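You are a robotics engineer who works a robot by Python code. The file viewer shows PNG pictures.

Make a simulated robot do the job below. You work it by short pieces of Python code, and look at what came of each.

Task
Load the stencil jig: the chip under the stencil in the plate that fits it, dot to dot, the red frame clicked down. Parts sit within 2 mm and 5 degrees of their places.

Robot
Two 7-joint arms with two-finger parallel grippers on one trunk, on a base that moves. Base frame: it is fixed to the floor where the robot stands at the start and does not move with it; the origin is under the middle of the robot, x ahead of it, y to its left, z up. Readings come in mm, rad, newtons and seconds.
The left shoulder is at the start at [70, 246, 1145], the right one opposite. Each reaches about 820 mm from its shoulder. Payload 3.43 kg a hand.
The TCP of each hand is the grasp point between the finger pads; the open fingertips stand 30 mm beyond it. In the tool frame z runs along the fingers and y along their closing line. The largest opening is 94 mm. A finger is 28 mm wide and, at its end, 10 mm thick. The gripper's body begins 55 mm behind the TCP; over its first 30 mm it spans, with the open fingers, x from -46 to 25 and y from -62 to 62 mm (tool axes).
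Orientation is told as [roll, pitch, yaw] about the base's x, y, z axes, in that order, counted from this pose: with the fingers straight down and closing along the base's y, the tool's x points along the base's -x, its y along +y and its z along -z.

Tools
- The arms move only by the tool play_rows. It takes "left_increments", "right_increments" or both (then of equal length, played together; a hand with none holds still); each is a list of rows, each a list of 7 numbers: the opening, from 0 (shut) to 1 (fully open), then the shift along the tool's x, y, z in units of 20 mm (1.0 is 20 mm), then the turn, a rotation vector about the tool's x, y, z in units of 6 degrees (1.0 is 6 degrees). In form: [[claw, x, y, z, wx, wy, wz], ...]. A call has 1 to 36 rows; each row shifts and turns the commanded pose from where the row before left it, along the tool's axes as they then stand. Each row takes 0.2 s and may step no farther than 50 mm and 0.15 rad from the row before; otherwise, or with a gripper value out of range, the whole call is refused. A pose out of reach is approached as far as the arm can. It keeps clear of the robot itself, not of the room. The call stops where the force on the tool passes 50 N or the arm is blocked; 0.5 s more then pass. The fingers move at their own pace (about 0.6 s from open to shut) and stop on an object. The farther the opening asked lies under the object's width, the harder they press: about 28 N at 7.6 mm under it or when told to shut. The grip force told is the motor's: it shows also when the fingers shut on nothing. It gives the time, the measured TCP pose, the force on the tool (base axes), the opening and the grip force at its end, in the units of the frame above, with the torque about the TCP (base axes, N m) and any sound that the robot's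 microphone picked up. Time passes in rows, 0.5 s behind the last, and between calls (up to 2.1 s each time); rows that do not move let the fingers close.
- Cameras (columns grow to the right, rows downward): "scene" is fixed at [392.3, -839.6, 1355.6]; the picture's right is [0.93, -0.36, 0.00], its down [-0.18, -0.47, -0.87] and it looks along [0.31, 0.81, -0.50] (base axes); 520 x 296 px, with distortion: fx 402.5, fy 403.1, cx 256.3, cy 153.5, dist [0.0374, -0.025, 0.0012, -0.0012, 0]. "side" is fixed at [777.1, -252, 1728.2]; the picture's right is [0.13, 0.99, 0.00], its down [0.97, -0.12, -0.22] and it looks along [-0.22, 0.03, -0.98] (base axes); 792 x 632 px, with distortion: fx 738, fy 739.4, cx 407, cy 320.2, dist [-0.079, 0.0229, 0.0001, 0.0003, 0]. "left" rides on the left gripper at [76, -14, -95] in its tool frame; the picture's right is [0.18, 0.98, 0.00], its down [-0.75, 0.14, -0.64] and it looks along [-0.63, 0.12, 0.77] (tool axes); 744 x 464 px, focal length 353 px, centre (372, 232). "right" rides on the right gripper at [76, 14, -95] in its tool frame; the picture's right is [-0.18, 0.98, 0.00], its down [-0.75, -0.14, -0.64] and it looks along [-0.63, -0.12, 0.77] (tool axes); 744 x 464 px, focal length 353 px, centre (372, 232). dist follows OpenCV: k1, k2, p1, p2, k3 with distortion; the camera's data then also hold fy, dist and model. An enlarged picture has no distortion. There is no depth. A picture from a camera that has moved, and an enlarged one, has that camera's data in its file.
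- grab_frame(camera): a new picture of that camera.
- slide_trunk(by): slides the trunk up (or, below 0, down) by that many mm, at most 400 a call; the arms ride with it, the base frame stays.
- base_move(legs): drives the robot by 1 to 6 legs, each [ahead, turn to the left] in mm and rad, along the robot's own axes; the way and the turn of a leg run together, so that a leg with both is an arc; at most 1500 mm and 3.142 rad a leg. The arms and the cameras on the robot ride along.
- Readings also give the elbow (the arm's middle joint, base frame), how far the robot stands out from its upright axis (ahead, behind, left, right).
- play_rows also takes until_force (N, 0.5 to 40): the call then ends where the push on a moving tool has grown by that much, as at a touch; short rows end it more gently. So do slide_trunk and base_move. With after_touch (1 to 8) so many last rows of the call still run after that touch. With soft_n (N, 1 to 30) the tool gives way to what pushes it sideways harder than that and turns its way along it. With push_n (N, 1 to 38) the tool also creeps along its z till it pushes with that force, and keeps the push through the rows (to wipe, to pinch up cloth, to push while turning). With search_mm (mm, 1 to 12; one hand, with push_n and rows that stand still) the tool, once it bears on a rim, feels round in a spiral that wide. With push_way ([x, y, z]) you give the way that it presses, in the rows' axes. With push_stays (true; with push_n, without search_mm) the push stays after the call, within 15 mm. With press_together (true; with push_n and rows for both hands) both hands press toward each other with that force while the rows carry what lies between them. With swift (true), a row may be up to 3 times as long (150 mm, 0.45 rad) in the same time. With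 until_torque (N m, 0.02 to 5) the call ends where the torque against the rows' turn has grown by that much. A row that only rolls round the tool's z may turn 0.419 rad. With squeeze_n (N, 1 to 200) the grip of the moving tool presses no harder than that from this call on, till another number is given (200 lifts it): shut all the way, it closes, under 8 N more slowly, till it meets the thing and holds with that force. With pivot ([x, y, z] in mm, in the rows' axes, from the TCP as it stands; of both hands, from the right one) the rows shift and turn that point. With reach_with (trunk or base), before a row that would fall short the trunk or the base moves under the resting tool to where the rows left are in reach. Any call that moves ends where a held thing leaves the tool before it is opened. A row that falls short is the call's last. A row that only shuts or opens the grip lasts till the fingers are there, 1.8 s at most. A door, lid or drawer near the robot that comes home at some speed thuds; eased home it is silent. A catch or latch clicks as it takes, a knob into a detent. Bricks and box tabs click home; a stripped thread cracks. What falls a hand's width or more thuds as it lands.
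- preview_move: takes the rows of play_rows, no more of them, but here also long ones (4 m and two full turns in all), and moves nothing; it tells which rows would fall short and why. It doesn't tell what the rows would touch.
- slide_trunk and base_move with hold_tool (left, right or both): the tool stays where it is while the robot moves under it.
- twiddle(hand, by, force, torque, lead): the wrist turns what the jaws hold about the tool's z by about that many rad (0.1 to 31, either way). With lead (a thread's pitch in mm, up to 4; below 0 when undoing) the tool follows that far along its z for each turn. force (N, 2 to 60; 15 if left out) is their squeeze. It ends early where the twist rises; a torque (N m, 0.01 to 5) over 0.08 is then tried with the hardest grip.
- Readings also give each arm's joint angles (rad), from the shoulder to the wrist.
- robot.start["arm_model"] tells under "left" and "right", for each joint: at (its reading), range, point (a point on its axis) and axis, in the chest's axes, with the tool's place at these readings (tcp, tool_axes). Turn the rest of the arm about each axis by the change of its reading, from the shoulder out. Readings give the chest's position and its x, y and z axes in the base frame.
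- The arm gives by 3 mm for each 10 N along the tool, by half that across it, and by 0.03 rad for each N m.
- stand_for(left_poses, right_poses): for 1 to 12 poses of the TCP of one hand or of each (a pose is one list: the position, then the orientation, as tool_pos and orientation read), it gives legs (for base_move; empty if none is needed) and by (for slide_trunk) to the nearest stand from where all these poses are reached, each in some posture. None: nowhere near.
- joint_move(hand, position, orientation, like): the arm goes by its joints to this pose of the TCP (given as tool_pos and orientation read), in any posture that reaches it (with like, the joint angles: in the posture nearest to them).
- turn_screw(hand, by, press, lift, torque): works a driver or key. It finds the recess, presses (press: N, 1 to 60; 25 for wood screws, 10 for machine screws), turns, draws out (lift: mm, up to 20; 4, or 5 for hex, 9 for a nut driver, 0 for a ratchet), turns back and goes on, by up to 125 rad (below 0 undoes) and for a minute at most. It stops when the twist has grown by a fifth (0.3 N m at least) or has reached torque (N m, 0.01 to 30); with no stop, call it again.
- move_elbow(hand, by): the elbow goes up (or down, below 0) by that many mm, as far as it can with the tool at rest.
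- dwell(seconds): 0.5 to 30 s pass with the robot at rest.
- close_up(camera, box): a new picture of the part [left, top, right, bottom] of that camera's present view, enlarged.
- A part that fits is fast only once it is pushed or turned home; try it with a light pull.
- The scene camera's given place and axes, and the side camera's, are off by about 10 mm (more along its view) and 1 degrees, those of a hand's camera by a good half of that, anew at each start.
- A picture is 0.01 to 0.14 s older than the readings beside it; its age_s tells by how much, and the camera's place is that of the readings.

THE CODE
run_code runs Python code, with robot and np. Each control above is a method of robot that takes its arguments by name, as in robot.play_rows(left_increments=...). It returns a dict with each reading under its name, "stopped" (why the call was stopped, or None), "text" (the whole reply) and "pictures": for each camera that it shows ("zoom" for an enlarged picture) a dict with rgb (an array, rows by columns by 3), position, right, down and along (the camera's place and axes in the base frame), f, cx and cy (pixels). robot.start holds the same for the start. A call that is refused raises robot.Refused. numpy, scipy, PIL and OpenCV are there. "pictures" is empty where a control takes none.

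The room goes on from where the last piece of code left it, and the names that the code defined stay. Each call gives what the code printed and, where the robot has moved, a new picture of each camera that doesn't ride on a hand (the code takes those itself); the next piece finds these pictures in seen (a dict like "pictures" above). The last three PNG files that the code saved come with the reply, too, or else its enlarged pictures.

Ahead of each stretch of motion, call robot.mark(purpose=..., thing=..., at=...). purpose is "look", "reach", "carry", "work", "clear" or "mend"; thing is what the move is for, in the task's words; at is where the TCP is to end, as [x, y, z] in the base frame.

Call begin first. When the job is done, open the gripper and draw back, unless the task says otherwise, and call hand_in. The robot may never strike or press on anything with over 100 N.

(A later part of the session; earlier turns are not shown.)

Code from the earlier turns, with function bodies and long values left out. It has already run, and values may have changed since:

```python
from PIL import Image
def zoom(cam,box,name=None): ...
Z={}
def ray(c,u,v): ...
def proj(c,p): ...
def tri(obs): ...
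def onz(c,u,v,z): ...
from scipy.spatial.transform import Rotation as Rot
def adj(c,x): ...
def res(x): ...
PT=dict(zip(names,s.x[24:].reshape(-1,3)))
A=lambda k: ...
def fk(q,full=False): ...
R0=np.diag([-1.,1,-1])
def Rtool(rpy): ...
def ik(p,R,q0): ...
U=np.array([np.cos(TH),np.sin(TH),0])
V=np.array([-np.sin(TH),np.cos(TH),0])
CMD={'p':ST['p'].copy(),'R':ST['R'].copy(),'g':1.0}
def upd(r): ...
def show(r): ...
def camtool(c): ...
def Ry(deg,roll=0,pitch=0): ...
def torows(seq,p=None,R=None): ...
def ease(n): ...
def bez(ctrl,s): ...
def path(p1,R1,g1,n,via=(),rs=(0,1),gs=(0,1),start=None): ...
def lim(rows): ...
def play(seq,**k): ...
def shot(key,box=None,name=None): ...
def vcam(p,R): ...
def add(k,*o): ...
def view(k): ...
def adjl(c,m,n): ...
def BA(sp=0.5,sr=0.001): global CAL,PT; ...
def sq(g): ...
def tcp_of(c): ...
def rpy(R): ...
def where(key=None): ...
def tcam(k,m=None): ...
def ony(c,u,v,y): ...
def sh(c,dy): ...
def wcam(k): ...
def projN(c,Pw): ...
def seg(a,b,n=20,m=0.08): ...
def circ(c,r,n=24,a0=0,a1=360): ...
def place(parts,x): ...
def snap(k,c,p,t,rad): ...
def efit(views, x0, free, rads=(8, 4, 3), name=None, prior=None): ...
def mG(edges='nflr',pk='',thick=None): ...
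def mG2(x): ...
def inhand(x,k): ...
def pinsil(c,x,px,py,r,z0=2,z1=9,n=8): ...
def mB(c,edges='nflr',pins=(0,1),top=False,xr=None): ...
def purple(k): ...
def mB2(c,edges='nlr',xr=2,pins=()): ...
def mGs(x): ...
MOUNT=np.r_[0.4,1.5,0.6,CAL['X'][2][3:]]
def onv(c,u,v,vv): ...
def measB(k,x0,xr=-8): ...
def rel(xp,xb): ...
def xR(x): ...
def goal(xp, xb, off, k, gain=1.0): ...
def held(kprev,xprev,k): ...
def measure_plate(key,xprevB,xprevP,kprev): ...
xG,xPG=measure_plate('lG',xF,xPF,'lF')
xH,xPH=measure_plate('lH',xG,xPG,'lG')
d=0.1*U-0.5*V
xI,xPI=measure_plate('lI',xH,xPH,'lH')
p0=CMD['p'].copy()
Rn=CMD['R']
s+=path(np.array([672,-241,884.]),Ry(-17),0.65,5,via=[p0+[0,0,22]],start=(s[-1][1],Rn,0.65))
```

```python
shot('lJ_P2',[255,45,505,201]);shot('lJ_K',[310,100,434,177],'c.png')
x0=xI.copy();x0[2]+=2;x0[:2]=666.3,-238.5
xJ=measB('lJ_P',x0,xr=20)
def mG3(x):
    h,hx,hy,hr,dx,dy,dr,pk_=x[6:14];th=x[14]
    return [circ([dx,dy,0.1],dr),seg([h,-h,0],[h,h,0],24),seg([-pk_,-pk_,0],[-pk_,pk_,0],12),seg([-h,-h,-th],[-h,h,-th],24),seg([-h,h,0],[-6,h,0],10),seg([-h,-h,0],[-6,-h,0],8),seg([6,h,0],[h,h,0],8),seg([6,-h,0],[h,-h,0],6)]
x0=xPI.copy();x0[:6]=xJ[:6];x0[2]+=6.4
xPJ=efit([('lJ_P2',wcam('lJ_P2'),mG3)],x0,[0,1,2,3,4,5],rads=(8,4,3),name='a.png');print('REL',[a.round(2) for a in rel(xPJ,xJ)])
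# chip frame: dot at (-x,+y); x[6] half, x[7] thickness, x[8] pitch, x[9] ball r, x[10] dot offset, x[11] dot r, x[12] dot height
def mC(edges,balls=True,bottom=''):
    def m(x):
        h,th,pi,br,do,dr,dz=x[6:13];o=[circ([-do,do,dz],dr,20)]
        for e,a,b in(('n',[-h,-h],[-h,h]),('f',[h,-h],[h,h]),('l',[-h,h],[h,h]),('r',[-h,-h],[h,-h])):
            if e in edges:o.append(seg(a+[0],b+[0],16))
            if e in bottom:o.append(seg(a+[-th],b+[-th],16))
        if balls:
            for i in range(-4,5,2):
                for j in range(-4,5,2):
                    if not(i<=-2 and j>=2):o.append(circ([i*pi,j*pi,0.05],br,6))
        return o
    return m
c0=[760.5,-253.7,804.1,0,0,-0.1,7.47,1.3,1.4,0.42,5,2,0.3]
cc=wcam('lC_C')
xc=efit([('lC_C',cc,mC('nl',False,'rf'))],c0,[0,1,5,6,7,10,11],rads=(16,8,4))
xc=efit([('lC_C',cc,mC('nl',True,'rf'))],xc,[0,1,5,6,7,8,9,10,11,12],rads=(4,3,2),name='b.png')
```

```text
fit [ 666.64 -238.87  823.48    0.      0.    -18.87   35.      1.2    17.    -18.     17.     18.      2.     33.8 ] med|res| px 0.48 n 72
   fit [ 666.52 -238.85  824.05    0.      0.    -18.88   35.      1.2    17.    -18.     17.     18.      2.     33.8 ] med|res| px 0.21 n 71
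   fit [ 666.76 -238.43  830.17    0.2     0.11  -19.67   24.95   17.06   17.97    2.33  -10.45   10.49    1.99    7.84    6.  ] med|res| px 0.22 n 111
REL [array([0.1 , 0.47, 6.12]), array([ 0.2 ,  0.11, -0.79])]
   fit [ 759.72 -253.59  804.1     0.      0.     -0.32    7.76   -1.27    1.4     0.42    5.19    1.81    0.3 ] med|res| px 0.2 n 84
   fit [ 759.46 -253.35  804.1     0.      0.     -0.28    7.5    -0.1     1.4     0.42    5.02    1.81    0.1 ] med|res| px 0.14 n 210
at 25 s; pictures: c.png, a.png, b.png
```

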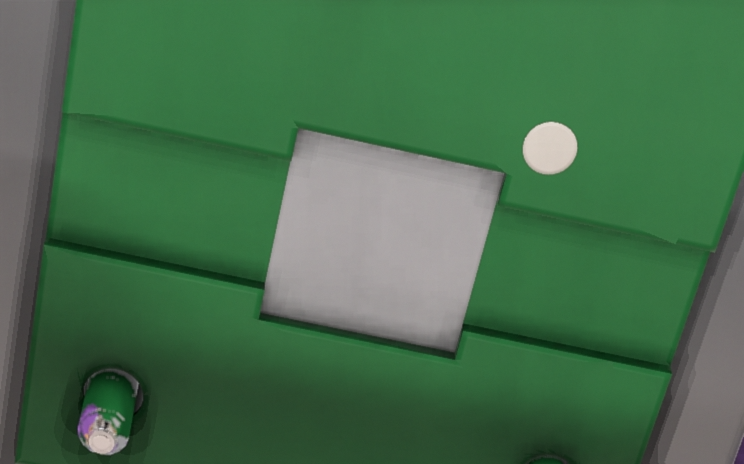

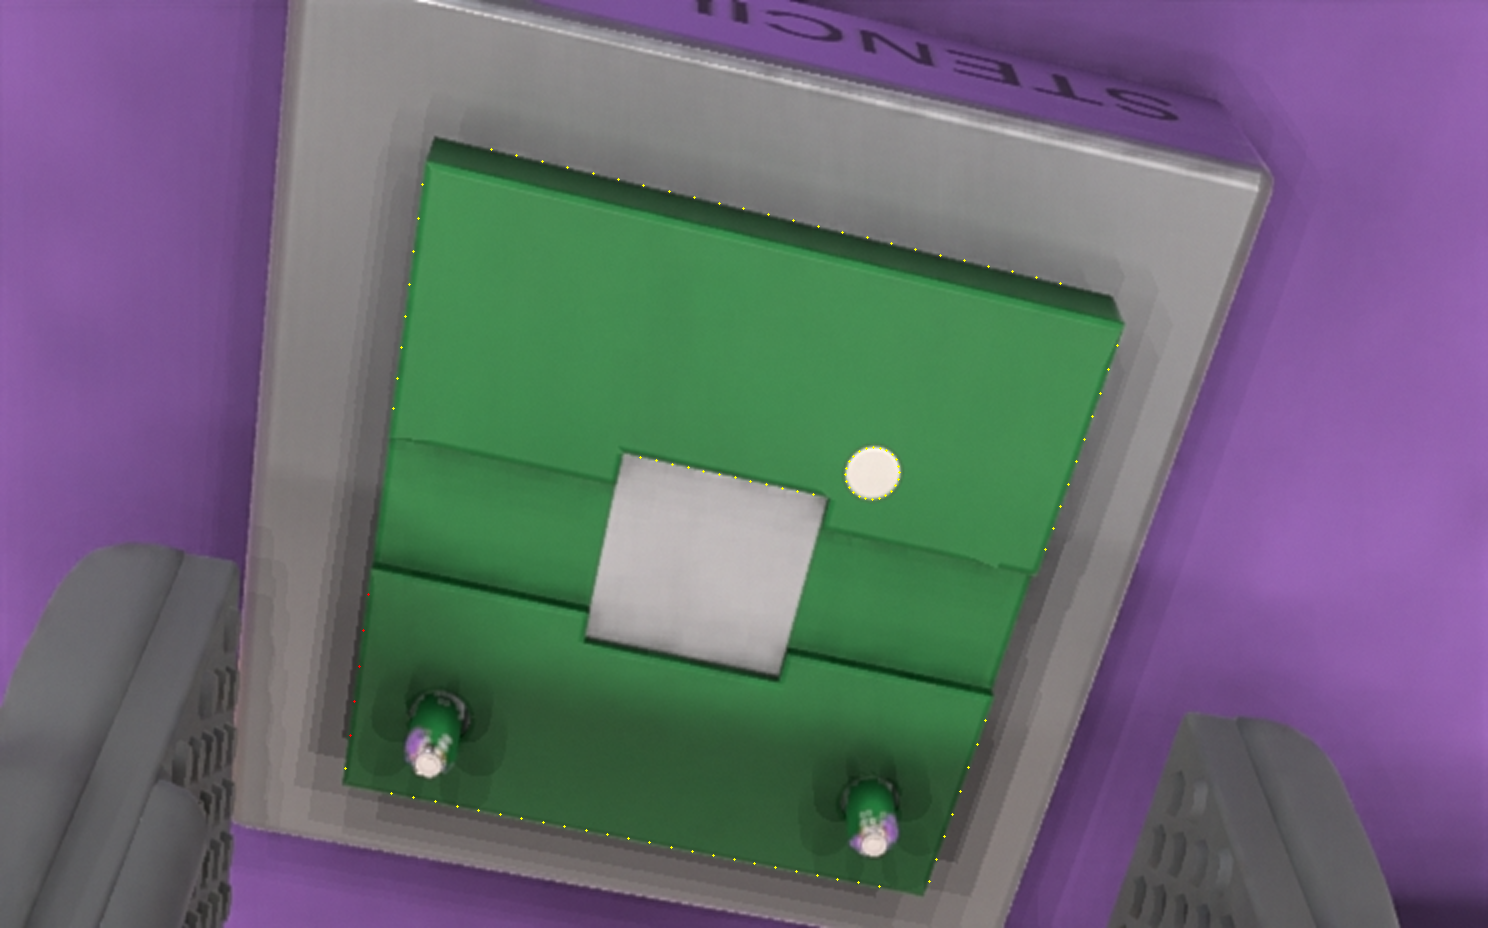

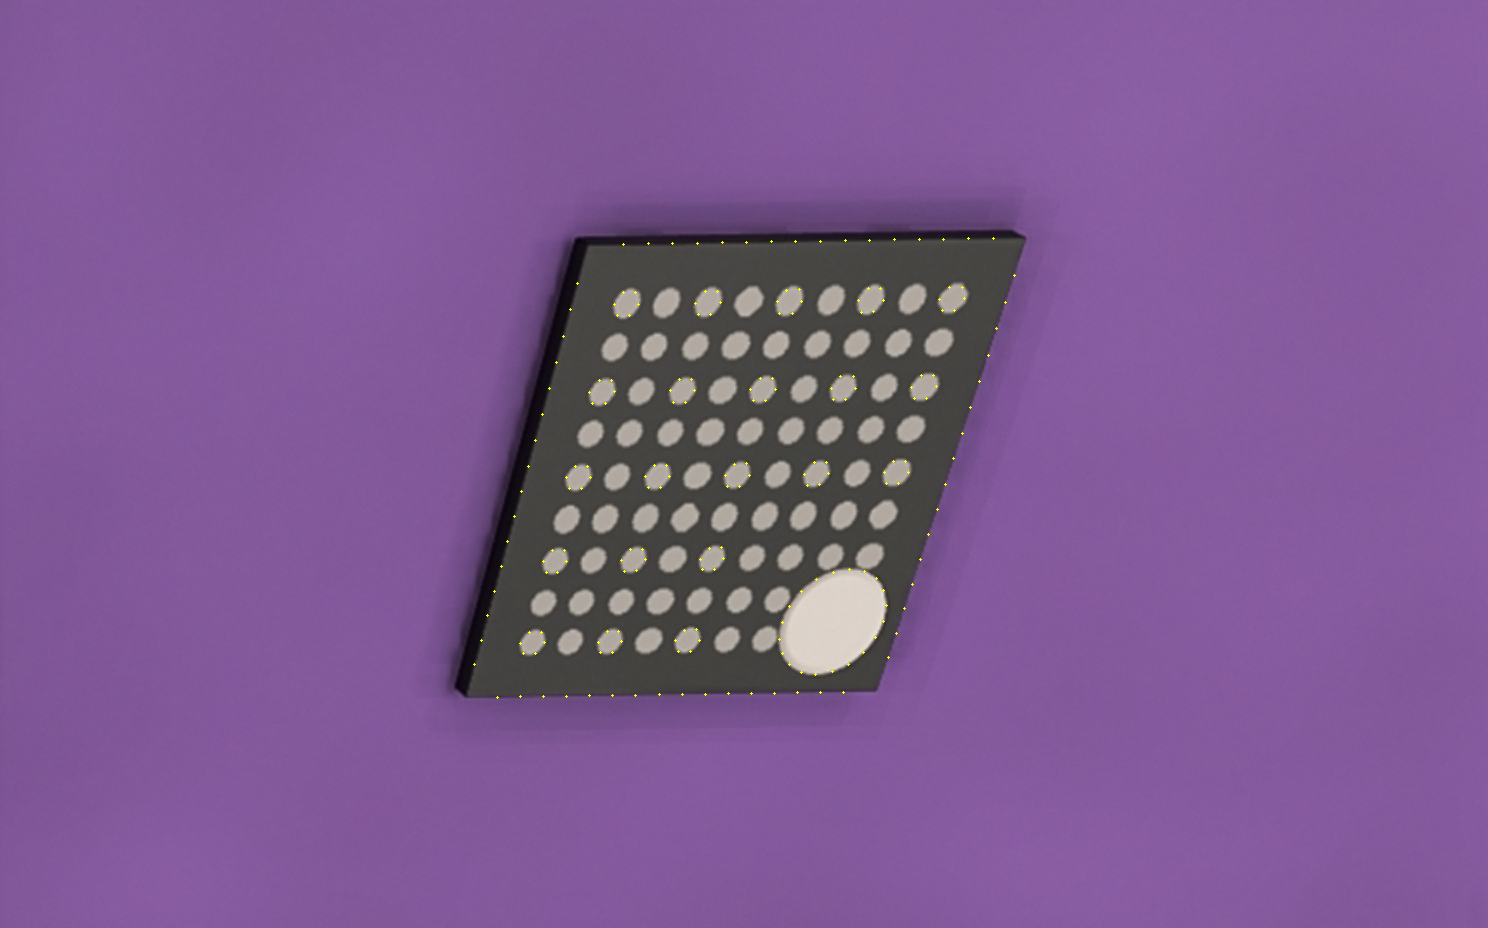

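```python
xc[7]=1.3
cc=wcam('lJ_C');x0=xc.copy();x0[:3]=[760.5,-253,805]
d=onz(cc,448.5,264,805)-(x0[:3]+[-5,5,0]);x0[:3]+=d
xcJ=efit([('lJ_C',cc,mC('f',True))],x0,[0,1,2,5],rads=(4,3,2))
matz=xJ[2]-20;print('mat',matz)
p0=CMD['p'].copy();p1=np.array([xcJ[0]-3,xcJ[1],matz+30+8]);print(p1)
robot.mark(purpose='reach',thing='chip',at=p1.round(1).tolist())
s=path(p1,Ry(xcJ[5]),0.28,10,via=[np.r_[p1[:2]*0.8+p0[:2]*0.2,890],np.r_[p1[:2],875]],rs=(0,0.85),gs=(0,0.7));print(lim(torows(s)))
r=play(s);where('lK');shot('lK_C',[305,95,459,191],'a.png');zoom('scene',[284,185,370,234],'b.png')
```

```text
fit [ 760.77 -253.43  805.35    0.      0.     -0.31    7.5     1.3     1.4     0.42    5.02    1.81    0.1 ] med|res| px 0.23 n 162
mat 804.0470171060855
[ 757.76777795 -253.4277917   842.04701711]
(np.float64(16.449144440382454), np.float64(0.04641265359595516))
t 27.5 stop None pos [756.8, -252.4, 841.9] rpy deg [ 0.    0.   -0.52] F [-0.1, 0.6, 0.1] T [0.03, 0.0, 0.0] w 26.6 gf 0.2
   q [2.229, 0.225, -0.063, 1.628, 0.023, -0.682, 0.941] el [600.6, -107.5, 1293.5] chest [163.7, -75.1, 1145.2]
   | left joints allow a turn about the tool's z of: [4.712, -2.618]
   meas-cmd [-0.97  1.03 -0.15] [ 0.   -0.   -0.21]
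   cam-TCP [ 756.09 -252.95  842.25] [-0.13  0.24 -0.41]  minus cmd [-1.67  0.48  0.2 ] [-0.12  0.24 -0.1 ]
at 28 s; pictures: scene, side, a.png, b.png
```

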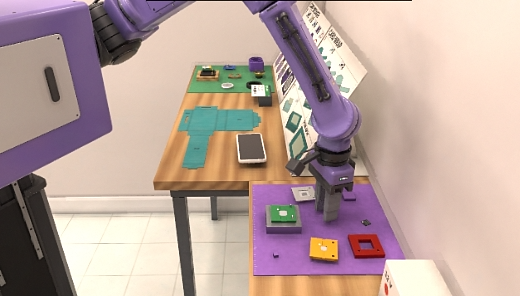

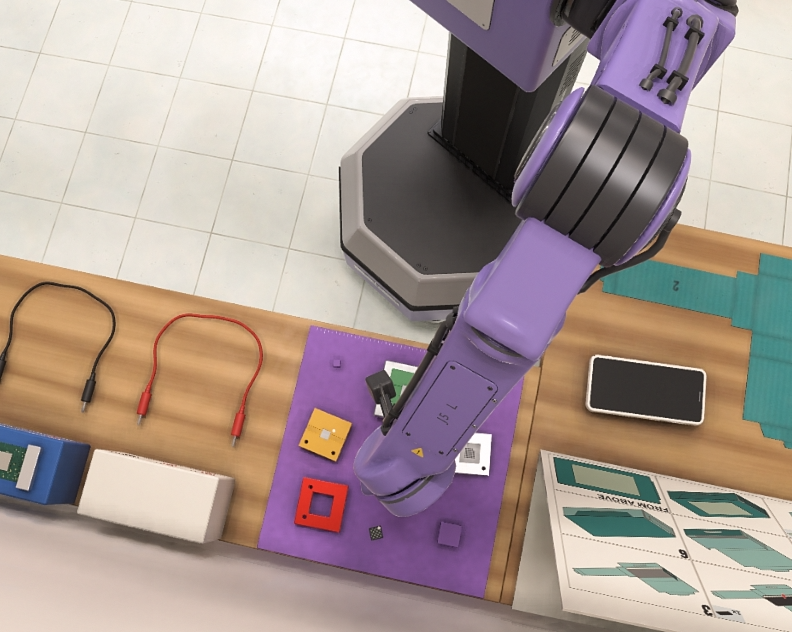

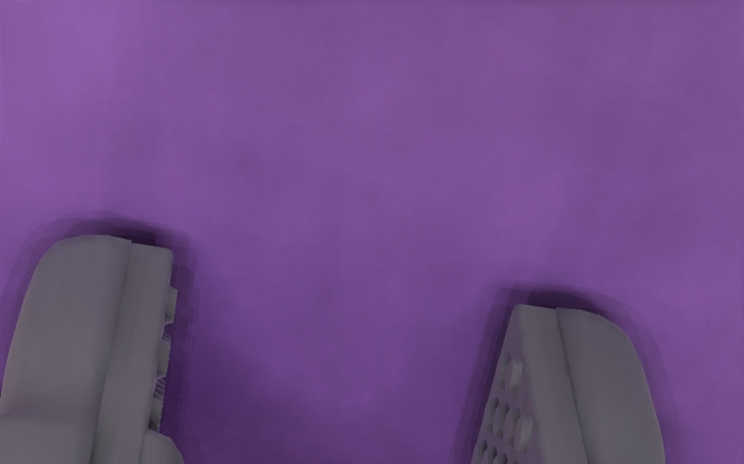

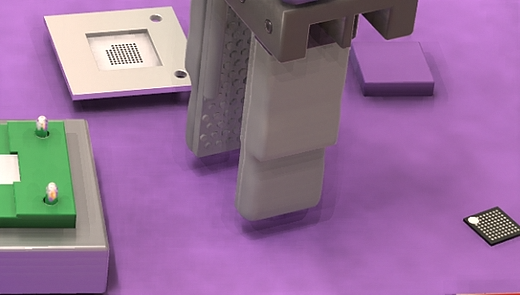

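```python
Z['sK']=zoom('side',[310,480,442,585],'a.png');Z['cK']=zoom('scene',[320,195,406,244],'b.png');shot('lK0',name='c.png')
```

```text
at 28 s; pictures: a.png, b.png, c.png
```

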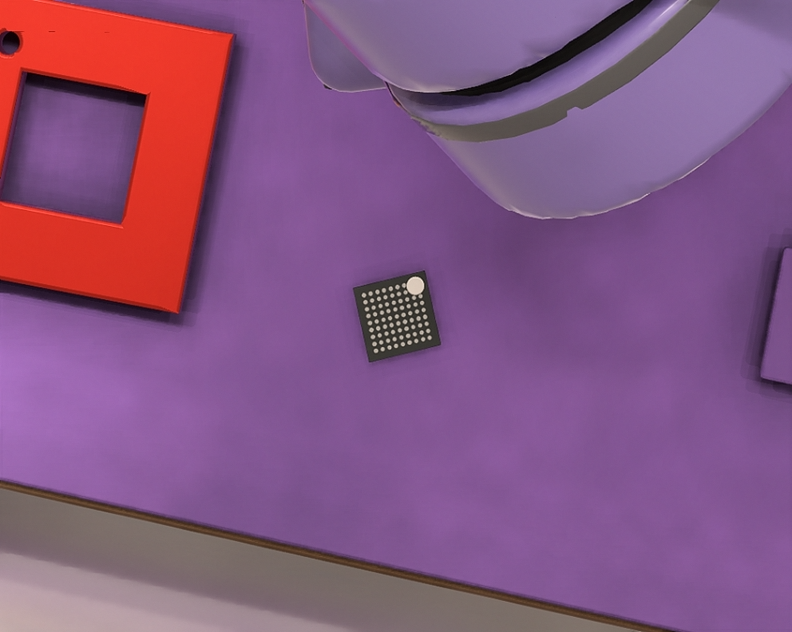

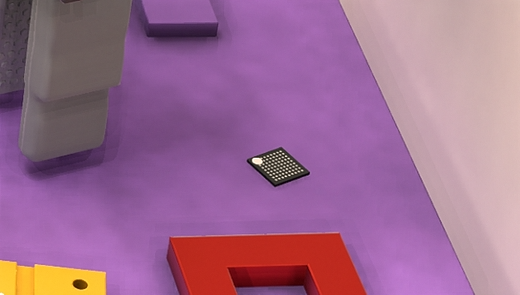

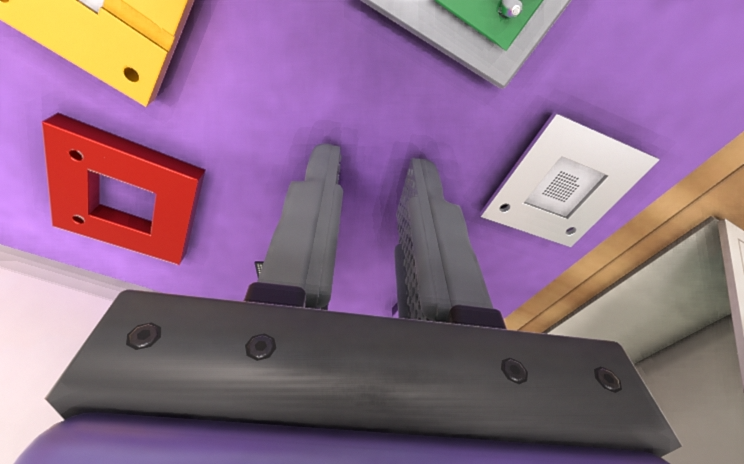

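```python
cS=adj(Z['sK'],CAL['X'][0]);cS0=adj(Z['s2'],CAL['X'][0])
zc=802.04
old=np.array([onz(cS0,u,v,zc) for u,v in[(78,279),(86,352),(158,343),(150,270.5)]]);new=np.array([onz(cS,u,v,zc) for u,v in[(353,288),(369,362),(441,345),(425,271)]])
def yawof(c): e=(c[1]-c[0]+c[2]-c[3])/2;f=(c[3]-c[0]+c[2]-c[1])/2;return np.degrees(np.arctan2(e[1]-f[0],e[0]+f[1]))
print(old.mean(0),yawof(old),new.mean(0),yawof(new),'u,v',new.mean(0)@U,new.mean(0)@V)
print('red uv',sq('R')[0]@U,sq('R')[0]@V,'mat back u',PT['matBR']@U,PT['matBL']@U)
c=adj(Z['f3'],CAL['X'][3])
Image.fromarray(Z['f3']['rgb'][:200]).resize((1488,400),Image.LANCZOS).save('a.png')
for uv in [(150,80),(300,100),(420,115),(620,140)]: p=onz(c,*uv,0);print(uv,p@U,p@V)
# hand extent on the -x side, from the scene camera (tool yaw ~0)
Z['cH']=zoom('scene',[255,95,425,235],'b.png');Z['sH']=zoom('side',[330,400,490,540],'c.png')
```

```text
[ 760.56085342 -253.72638524  802.04      ] -0.26538195508470286 [ 828.68163413 -296.97179839  802.04      ] 6.114844237752324 u,v 880.1201944803389 -17.144767521972994
red uv 860.5039021841555 -88.79299188512189 mat back u 926.8479270849081 926.2447846598474
(150, 80) 931.8867136402152 -594.5384278030025
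(300, 100) 933.7864010531753 -219.0772113410935
(420, 115) 932.6402184704722 94.96446469830573
(620, 140) 930.6248336587 647.1581847080729
at 28 s; pictures: a.png, b.png, c.png
```

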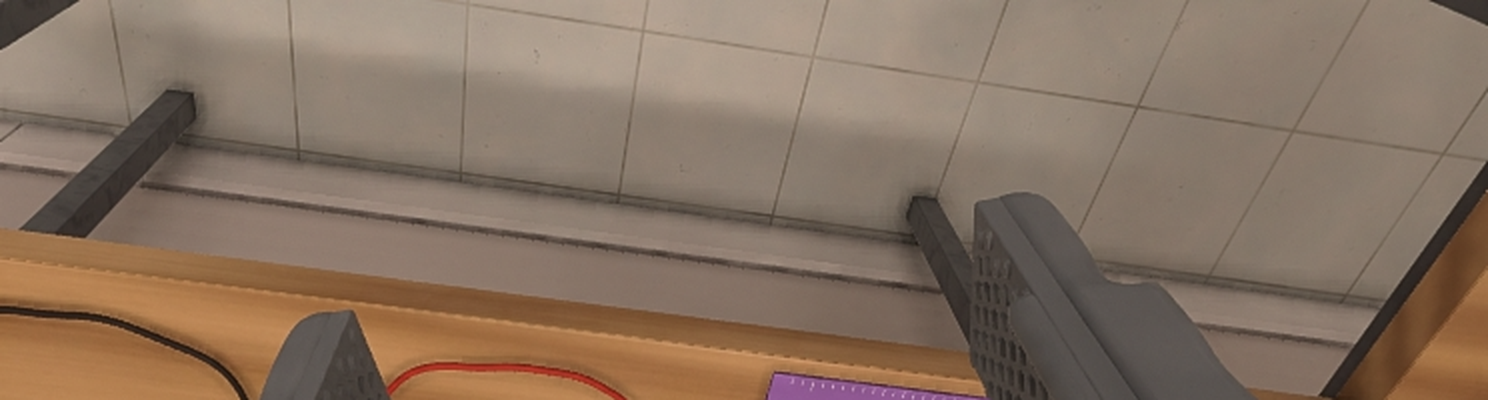

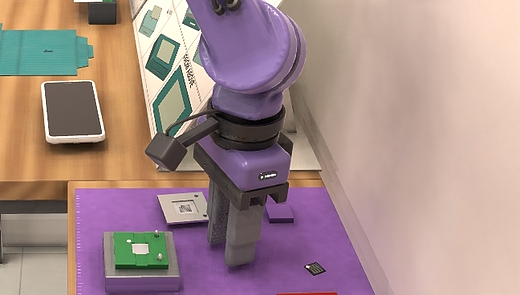

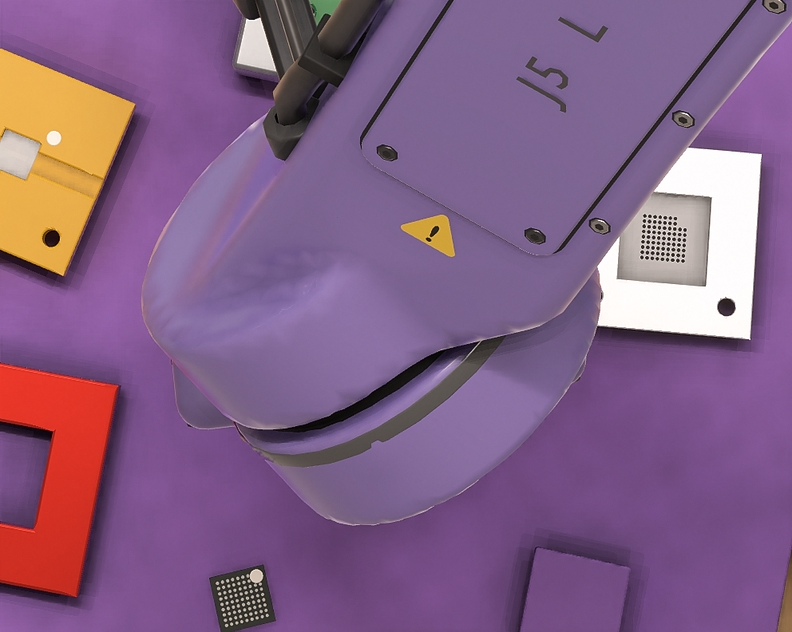

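```python
cS=adj(Z['sH'],CAL['X'][0]);cC=adj(Z['cH'],CAL['X'][1]);tp=np.array([756.5,-252.7,842])
for uv in[(360,525),(320,515),(420,512),(200,428)]:
    print(uv,[round((onz(cS,*uv,z)-tp)@U,1) for z in(930,990,1030)])
for uv in[(307,55),(293,150),(290,185)]:
    print('scene',uv,[((onv(cC,*uv,tp@V+dv)-tp)@np.c_[U,[0,0,1]]).round(1) for dv in(-50,0,20)])
Z['cW']=zoom('scene',[290,0,376,49],'a.png');Z['sW']=zoom('side',[440,545,572,632],'b.png')
c=adj(Z['cw'],CAL['X'][1]);p=onz(c,100,212,0);print('far baseboard v',p@V)
```

```text
(360, 525) [np.float64(51.9), np.float64(49.5), np.float64(47.9)]
(320, 515) [np.float64(51.6), np.float64(49.2), np.float64(47.6)]
(420, 512) [np.float64(46.2), np.float64(44.2), np.float64(42.9)]
(200, 428) [np.float64(38.0), np.float64(36.6), np.float64(35.7)]
scene (307, 55) [array([ 32.9, 206.5]), array([ 48.6, 182.4]), array([ 54.9, 172.7])]
scene (293, 150) [array([ 33.2, 116.7]), array([49. , 85.3]), array([55.3, 72.7])]
scene (290, 185) [array([35.3, 80.6]), array([51.2, 46.2]), array([57.6, 32.5])]
far baseboard v 1036.2574934754166
at 28 s; pictures: a.png, b.png
```

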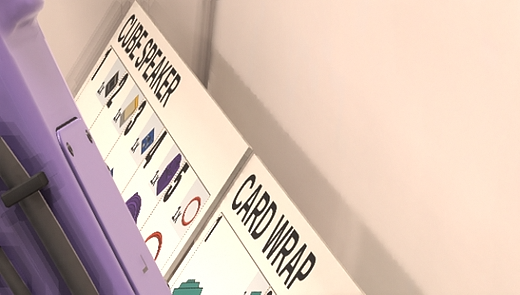

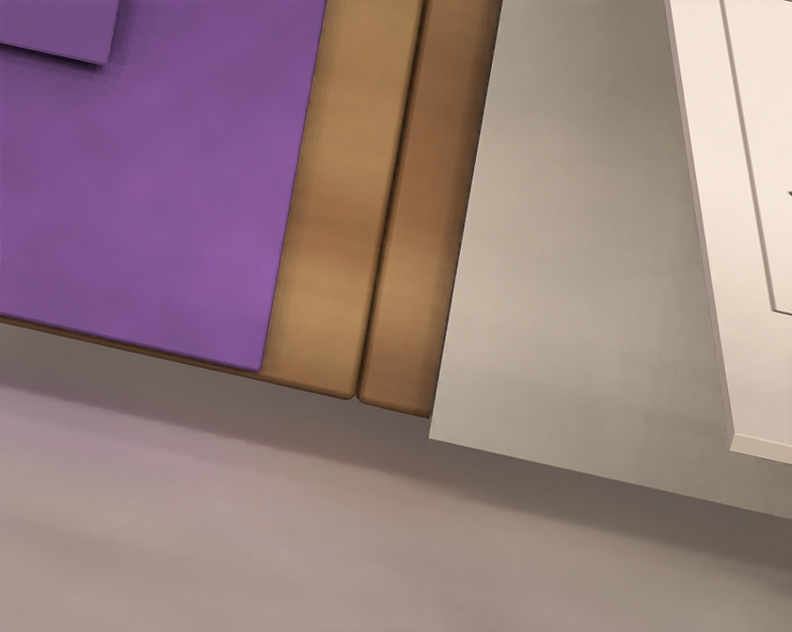

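```python
c=adj(Z['cW'],CAL['X'][1])
for uv in[(215,5),(210,50),(207,85)]:
    p=onv(c,*uv,1050);print(p@U,p[2])
c=adj(Z['sW'],CAL['X'][0]);print('board foot',onz(c,430,438,802)@U,'bench',onz(c,355,399,798)@U)
```

```text
954.087804469276 1053.735082752718
953.344943876492 1024.9684896427639
953.3628753339428 1002.2390235628671
board foot 933.8472593518551 bench 930.1338673189493
at 28 s; pictures: none, as the robot has not moved
```

```python
yc=6.1;pc=np.array([828.7,-297.0]);p0=CMD['p'].copy()
p1=np.r_[pc-3*np.array([np.cos(np.radians(yc)),np.sin(np.radians(yc))])+[0.6,-0.3],841.5]
robot.mark(purpose='reach',thing='chip',at=p1.round(1).tolist())
s=path(p1,Ry(yc+0.1),0.28,8,via=[p0*0.7+p1*0.3+[0,0,10],p1*0.85+p0*0.15+[0,0,10]]);print(lim(torows(s)))
r=play(s);where('lL');shot('lL_C',[305,105,459,201],'a.png');Z['cL']=zoom('scene',[320,195,406,244],'b.png')
```

```text
(np.float64(16.223630189845036), np.float64(0.019101620712151386))
t 29.6 stop None pos [827.9, -296.4, 841.5] rpy deg [0.11 0.11 6.02] F [0.4, 0.6, 0.6] T [0.0, 0.01, -0.02] w 26.6 gf 0.1
   q [2.009, 0.237, -0.028, 1.173, 0.157, -0.967, 1.068] el [623.8, -125.0, 1239.4] chest [163.8, -75.1, 1145.2]
   | left joints allow a turn about the tool's z of: [4.712, -2.269]
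   meas-cmd [1.58 1.22 0.  ] [ 0.1   0.13 -0.18]
   cam-TCP [ 827.15 -296.58  841.57] [0.11 0.12 6.08]  minus cmd [0.83 1.04 0.07] [ 0.1   0.13 -0.12]
at 30 s; pictures: scene, side, a.png, b.png
```

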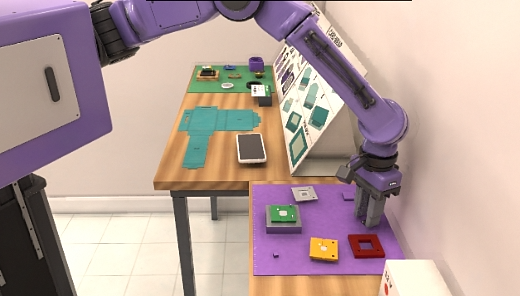

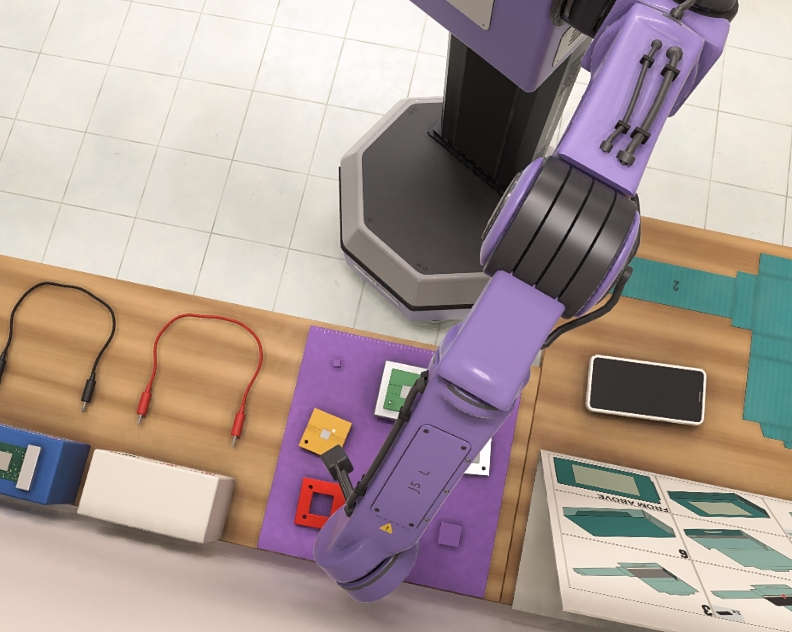

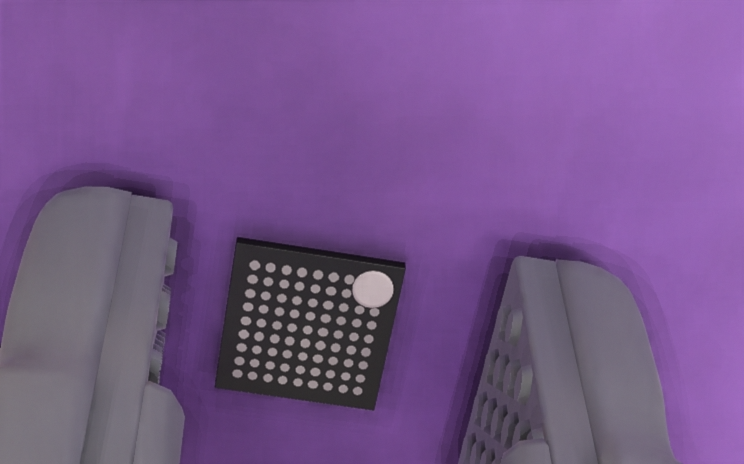

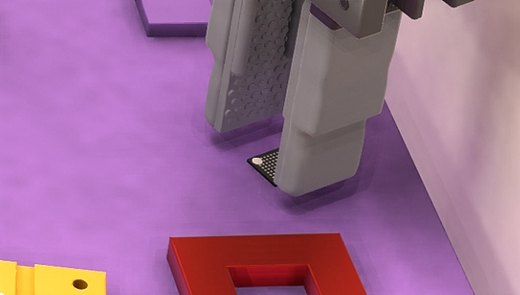

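```python
def chipfit(k,dotuv,yaw,z,free=(0,1,2,5),name=None,edges='flr'):
    c=wcam(k);x0=xc.copy();x0[3:6]=[0,0,yaw];x0[:3]=onz(c,*dotuv,z)-xR(x0)@[-5.02,5.02,0.1]
    return efit([(k,c,mC(edges,True,'n'))],x0,free,rads=(5,3,2),name=name)
xcL=chipfit('lL_C',(373,289.5),6.1,805.2,free=(0,1,2,5,7),name='a.png')
t,Rr=inhand(xcL,'lL');print(t.round(2),Rot.from_matrix(R0@Rr).as_euler('xyz',degrees=True).round(2))
print('notch L',ony(tcam('lL_C',MOUNT),131,191,-13.3-3.85),'R',ony(tcam('lL_C',MOUNT),557,260,13.3+3.85))
```

```text
fit [ 828.82 -297.    804.19    0.      0.      6.36    7.5     1.03    1.4     0.42    5.02    1.81    0.1 ] med|res| px 0.24 n 210
[-1.7  -0.67 37.38] [-0.11 -0.12  0.27]
notch L [ 16.07408711 -17.15        23.28300199] R [14.03394527 17.15       27.20075044]
at 30 s; pictures: a.png
```

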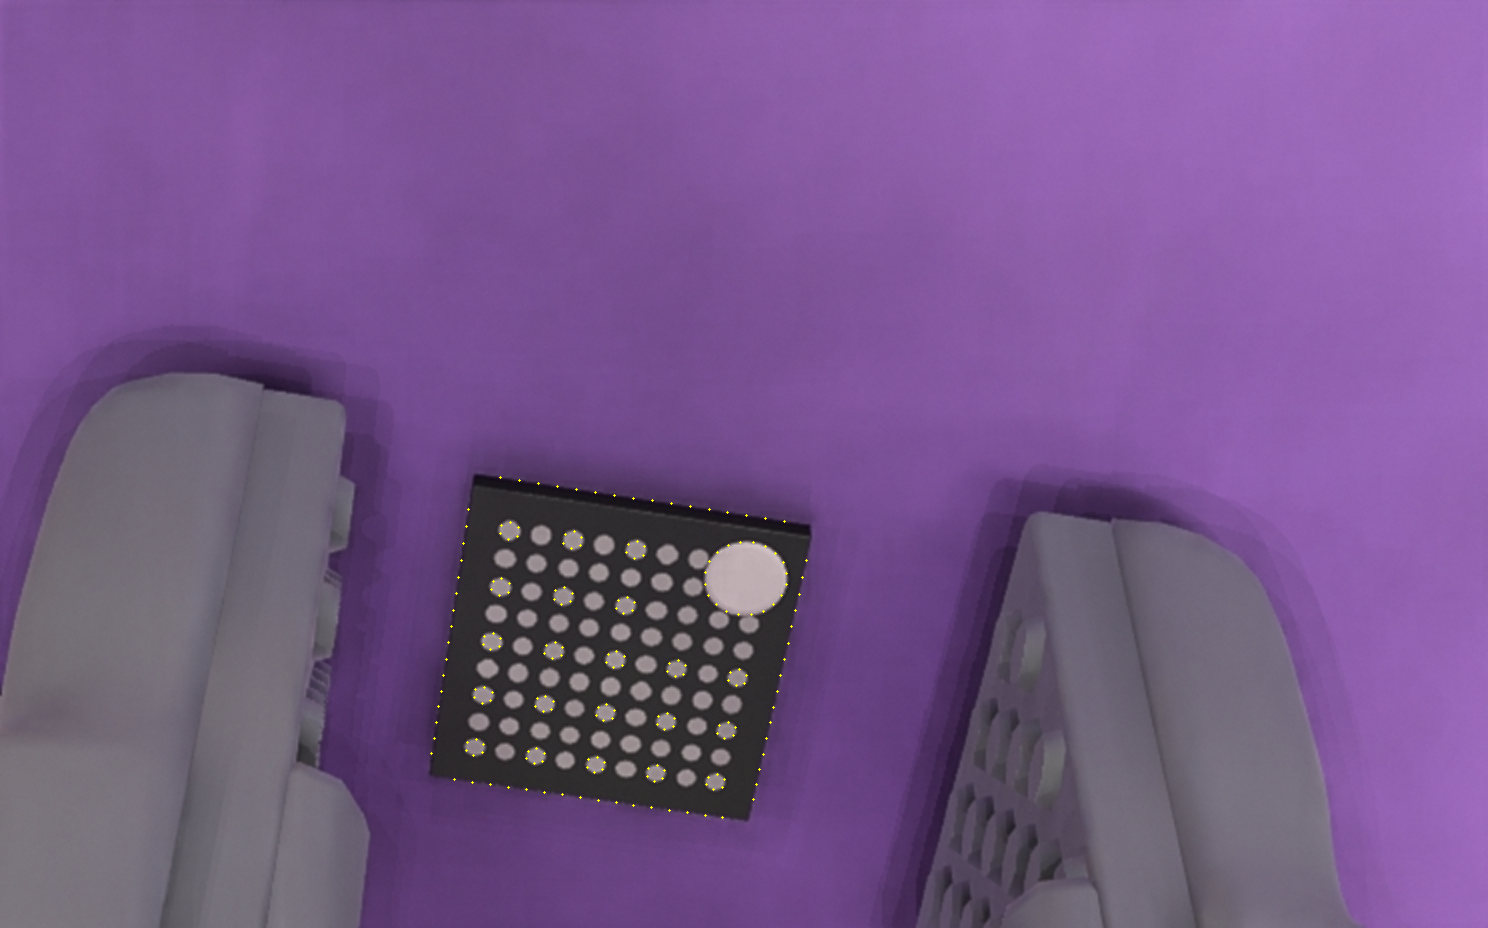

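```python
p,R=tcp_of(Z['lL']);d=R@np.array([0.8,-0.67,0]);R1=Rot.from_rotvec(np.radians([-0.1,-0.12,0.27])).as_matrix()@CMD['R'];p0=CMD['p'].copy()
robot.mark(purpose='reach',thing='chip',at=(p+d+[0,0,-8.4]).round(1).tolist())
s=[(g,p0+d*a+[0,0,-z],R1) for g,a,z in [(0.26,0.6,2),(0.24,1,4.5),(0.24,1,6.5),(0.24,1,7.7),(0.24,1,8.6),(0.24,1,9.4),(0.24,1,10.1),(0.24,1,10.8),(0.24,1,11.5)]]
r=play(s,until_force=3,squeeze_n=7);where('lM');shot('lM_C',[310,130,450,217]);Z['cM']=zoom('scene',[320,195,406,244],'b.png')
Image.fromarray(Z['lM_C']['rgb']).save('a.png')
```

```text
t 32.1 stop stopped in row 9 (left hand): the force on the tool changed by as much as was asked; the commanded pose now lies on the row's line, as far along as the tool got pos [826.2, -297.9, 833.0] rpy deg [-0.06 -0.29  6.13] F [0.1, 0.2, 0.9] T [0.02, 0.0, -0.02] w 24.0 gf 0.1
   q [1.986, 0.229, -0.028, 1.164, 0.154, -0.942, 1.065] el [623.2, -128.0, 1230.8] chest [163.5, -74.9, 1145.1]
   | left joints allow a turn about the tool's z of: [4.712, -2.269]
   | stopped in row 9 (left hand): the force on the tool changed by as much as was asked; the commanded pose now lies on the row's line, as far along as the tool got
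   meas-cmd [0.61 0.47 3.  ] [ 0.07 -0.17 -0.34]
   cam-TCP [ 825.17 -299.67  833.3 ] [-0.08 -0.32  6.19]  minus cmd [-0.43 -1.3   3.3 ] [ 0.06 -0.21 -0.28]
at 32 s; pictures: scene, side, b.png, a.png
```

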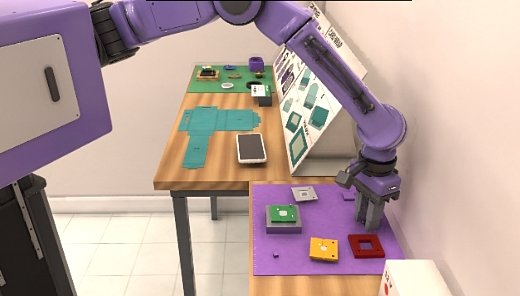

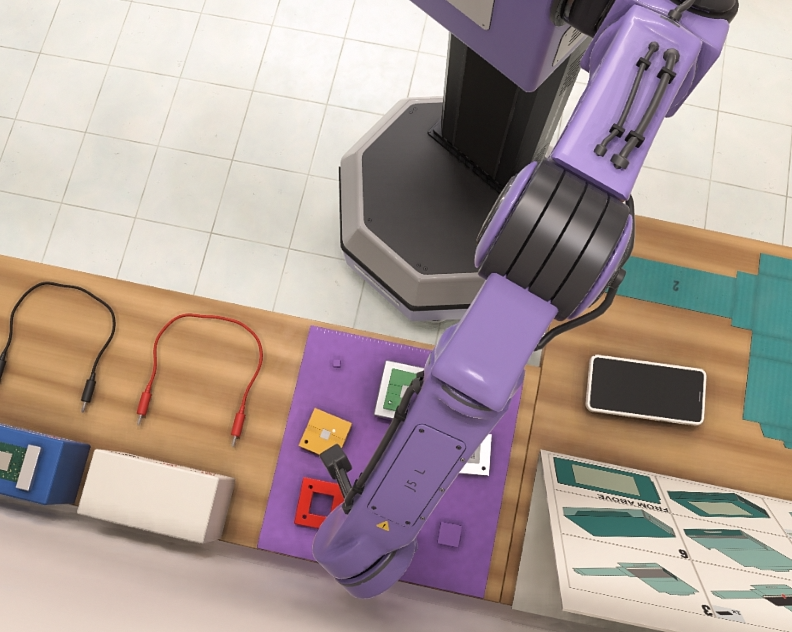

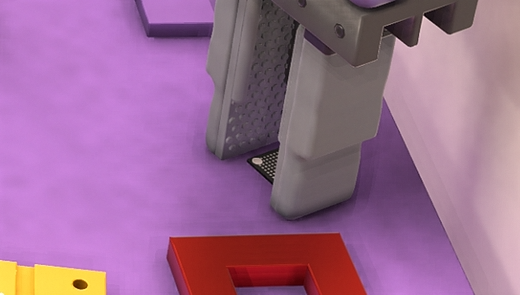

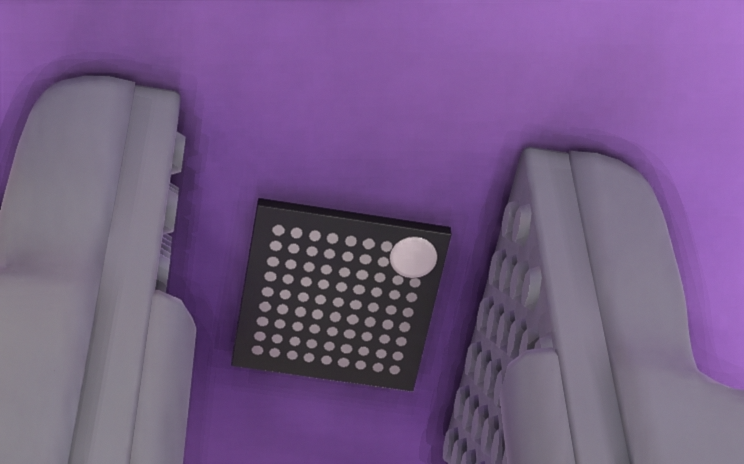

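```python
CMD['p']=CMD['p'].copy();CMD['p'][2]=833.1
xc[7]=1.03
xcM=chipfit('lM_C',(413.5,257),6.3,804.3)
t,Rr=inhand(xcM,'lM');print(t.round(2),Rot.from_matrix(R0@Rr).as_euler('xyz',degrees=True).round(2))
if abs(t[1])<1 and t[2]<29.4:
    robot.mark(purpose='reach',thing='chip',at=[826,-298,833])
    r=play([(0.0,CMD['p']+[0,0,-0.1],CMD['R']),(0.0,CMD['p']+[0,0,-0.1],CMD['R'])],squeeze_n=7)
    where('lN');shot('lN_C',[315,135,439,212],'a.png');Z['cN']=zoom('scene',[320,195,406,244],'b.png')
```

```text
fit [ 827.69 -297.78  804.72    0.      0.      6.42    7.5     1.03    1.4     0.42    5.02    1.81    0.1 ] med|res| px 0.25 n 210
[-2.55  1.64 28.6 ] [0.08 0.32 0.23]
at 32 s; pictures: none, as the robot has not moved
```

```python
p,R=tcp_of(Z['lM']);p1=CMD['p']+R@np.array([0,1.3,0])+[0,0,-0.1]
robot.mark(purpose='reach',thing='chip',at=[826,-297,833])
r=play([(0.21,p1,CMD['R']),(0.0,p1,CMD['R']),(0.0,p1,CMD['R'])],squeeze_n=7)
where('lN');shot('lN_C',[315,135,439,212],'a.png');Z['cN']=zoom('scene',[320,195,406,244],'b.png')
```

```text
t 33.2 stop None pos [826.0, -297.1, 832.6] rpy deg [-0.06 -0.23  6.59] F [-0.6, 0.2, 0.1] T [0.02, 0.03, 0.01] w 14.5 gf 7.4
   q [1.99, 0.229, -0.03, 1.171, 0.154, -0.939, 1.07] el [621.0, -127.7, 1234.3] chest [163.6, -74.9, 1145.2]
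   | left joints allow a turn about the tool's z of: [4.712, -2.269]
   meas-cmd [ 0.55 -0.02 -0.4 ] [ 0.07 -0.11  0.12]
   cam-TCP [ 824.86 -298.23  832.8 ] [-0.11 -0.32  6.49]  minus cmd [-0.59 -1.16 -0.2 ] [ 0.03 -0.21  0.02]
at 33 s; pictures: scene, side, a.png, b.png
```

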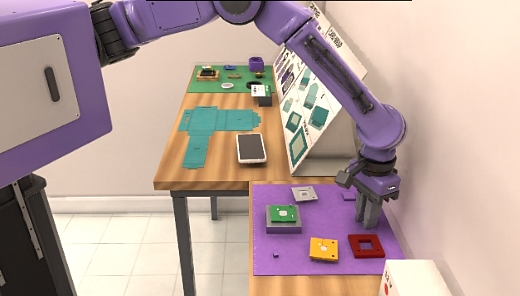

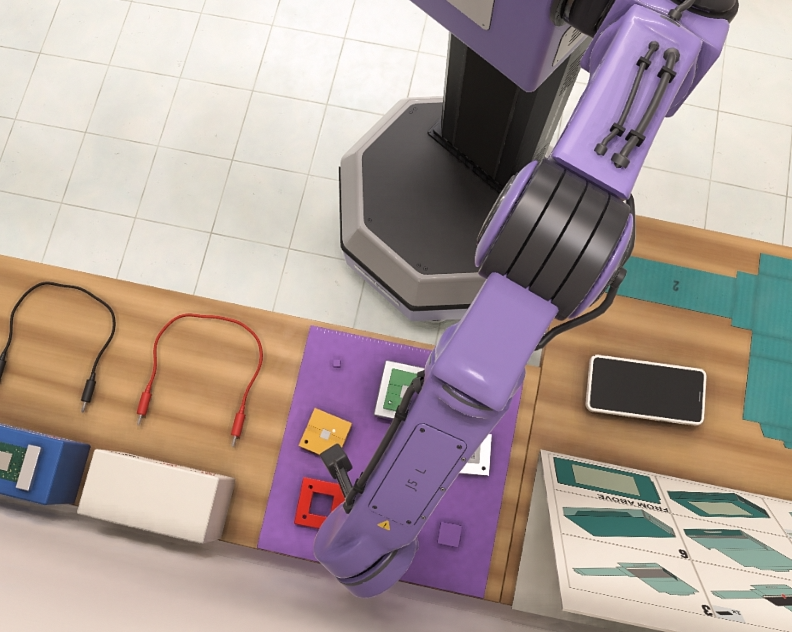

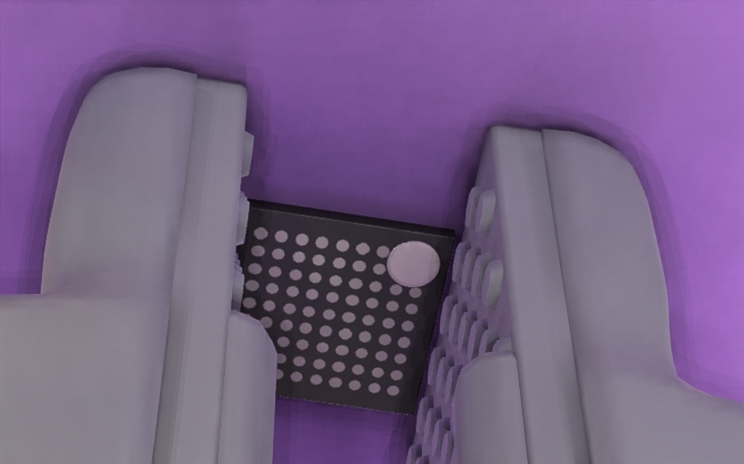

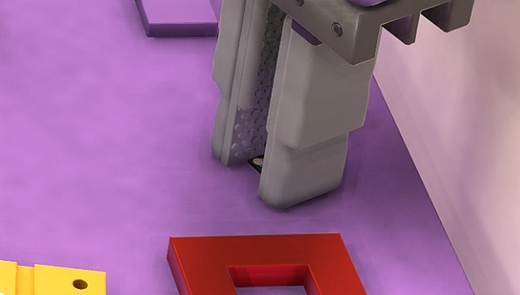

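```python
def mCh(x):
    h,th,pi,br,do,dr,dz=x[6:13];o=[circ([-do,do,dz],dr,24),seg([-h,-6,-th],[-h,h,-th],16),seg([h,-3,0],[h,h,0],12)]
    for i in range(-4,5):
        for j in range(-2,5):
            if not(i<=-2 and j>=2):o.append(circ([i*pi,j*pi,0.05],br,6))
    return o
c=wcam('lN_C');x0=xc.copy();x0[3:6]=[0,0,6.5];x0[:3]=onz(c,413.5,264,804.3)-xR(x0)@[-5.02,5.02,0.1]
xcN=efit([('lN_C',c,mCh)],x0,[0,1,2,3,4,5],rads=(5,3,2))
def ih(x,k):
    t,Rr=inhand(x,k);print('   in hand',t.round(2),Rot.from_matrix(R0@Rr).as_euler('xyz',degrees=True).round(2))
ih(xcN,'lN')
t,Rr=inhand(xcN,'lN')
pk=np.array([666.7,-238.6,830.0]);Rd=Rot.from_euler('z',-19.67,degrees=True).as_matrix();R1=Ry(-19.67)
p1=pk+[0,0,12]-R1@t;p0=CMD['p'].copy();print(p1)
robot.mark(purpose='carry',thing='chip',at=p1.round(1).tolist())
s=path(p1,R1,0.0,16,via=[p0+[0,0,35],p0+[-25,8,58],p1+[25,-8,22]],rs=(0.1,0.9));print(lim(torows(s)),min(q[1][2]-30 for q in s if (q[1]-pk)@U<55))
r=play(s);where('lO');shot('lO_C',[315,135,439,212],'a.png');shot('lO_P',[255,60,505,216],'b.png');Z['cO']=zoom('scene',[244,185,330,234],'c.png')
```

```text
fit [ 828.08 -297.79  804.22    0.04   -0.01    6.7     7.5     1.03    1.4     0.42    5.02    1.81    0.1 ] med|res| px 0.25 n 372
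   in hand [-3.09  0.13 28.6 ] [0.15 0.31 0.21]
[ 663.7457108  -237.68168915  870.60362925]
(np.float64(21.852321973286713), np.float64(0.04863450397399418)) 840.603629250278
t 37.0 stop None pos [664.6, -238.2, 868.6] rpy deg [  0.17  -0.11 -19.82] F [-0.3, -0.1, -0.6] T [-0.02, 0.05, -0.02] w 14.5 gf 6.8
   q [2.45, 0.129, -0.01, 2.0, -0.089, -0.527, 0.763] el [559.2, -100.2, 1345.4] chest [163.6, -75.1, 1145.2]
   | left joints allow a turn about the tool's z of: [4.712, -2.618]
   meas-cmd [ 0.85 -0.52 -2.  ] [ 0.12 -0.17 -0.15]
   cam-TCP [ 661.99 -237.52  870.68] [  0.25  -0.01 -19.77]  minus cmd [-1.76  0.16  0.07] [ 0.23 -0.09 -0.1 ]
at 37 s; pictures: scene, side, a.png, b.png, c.png
```

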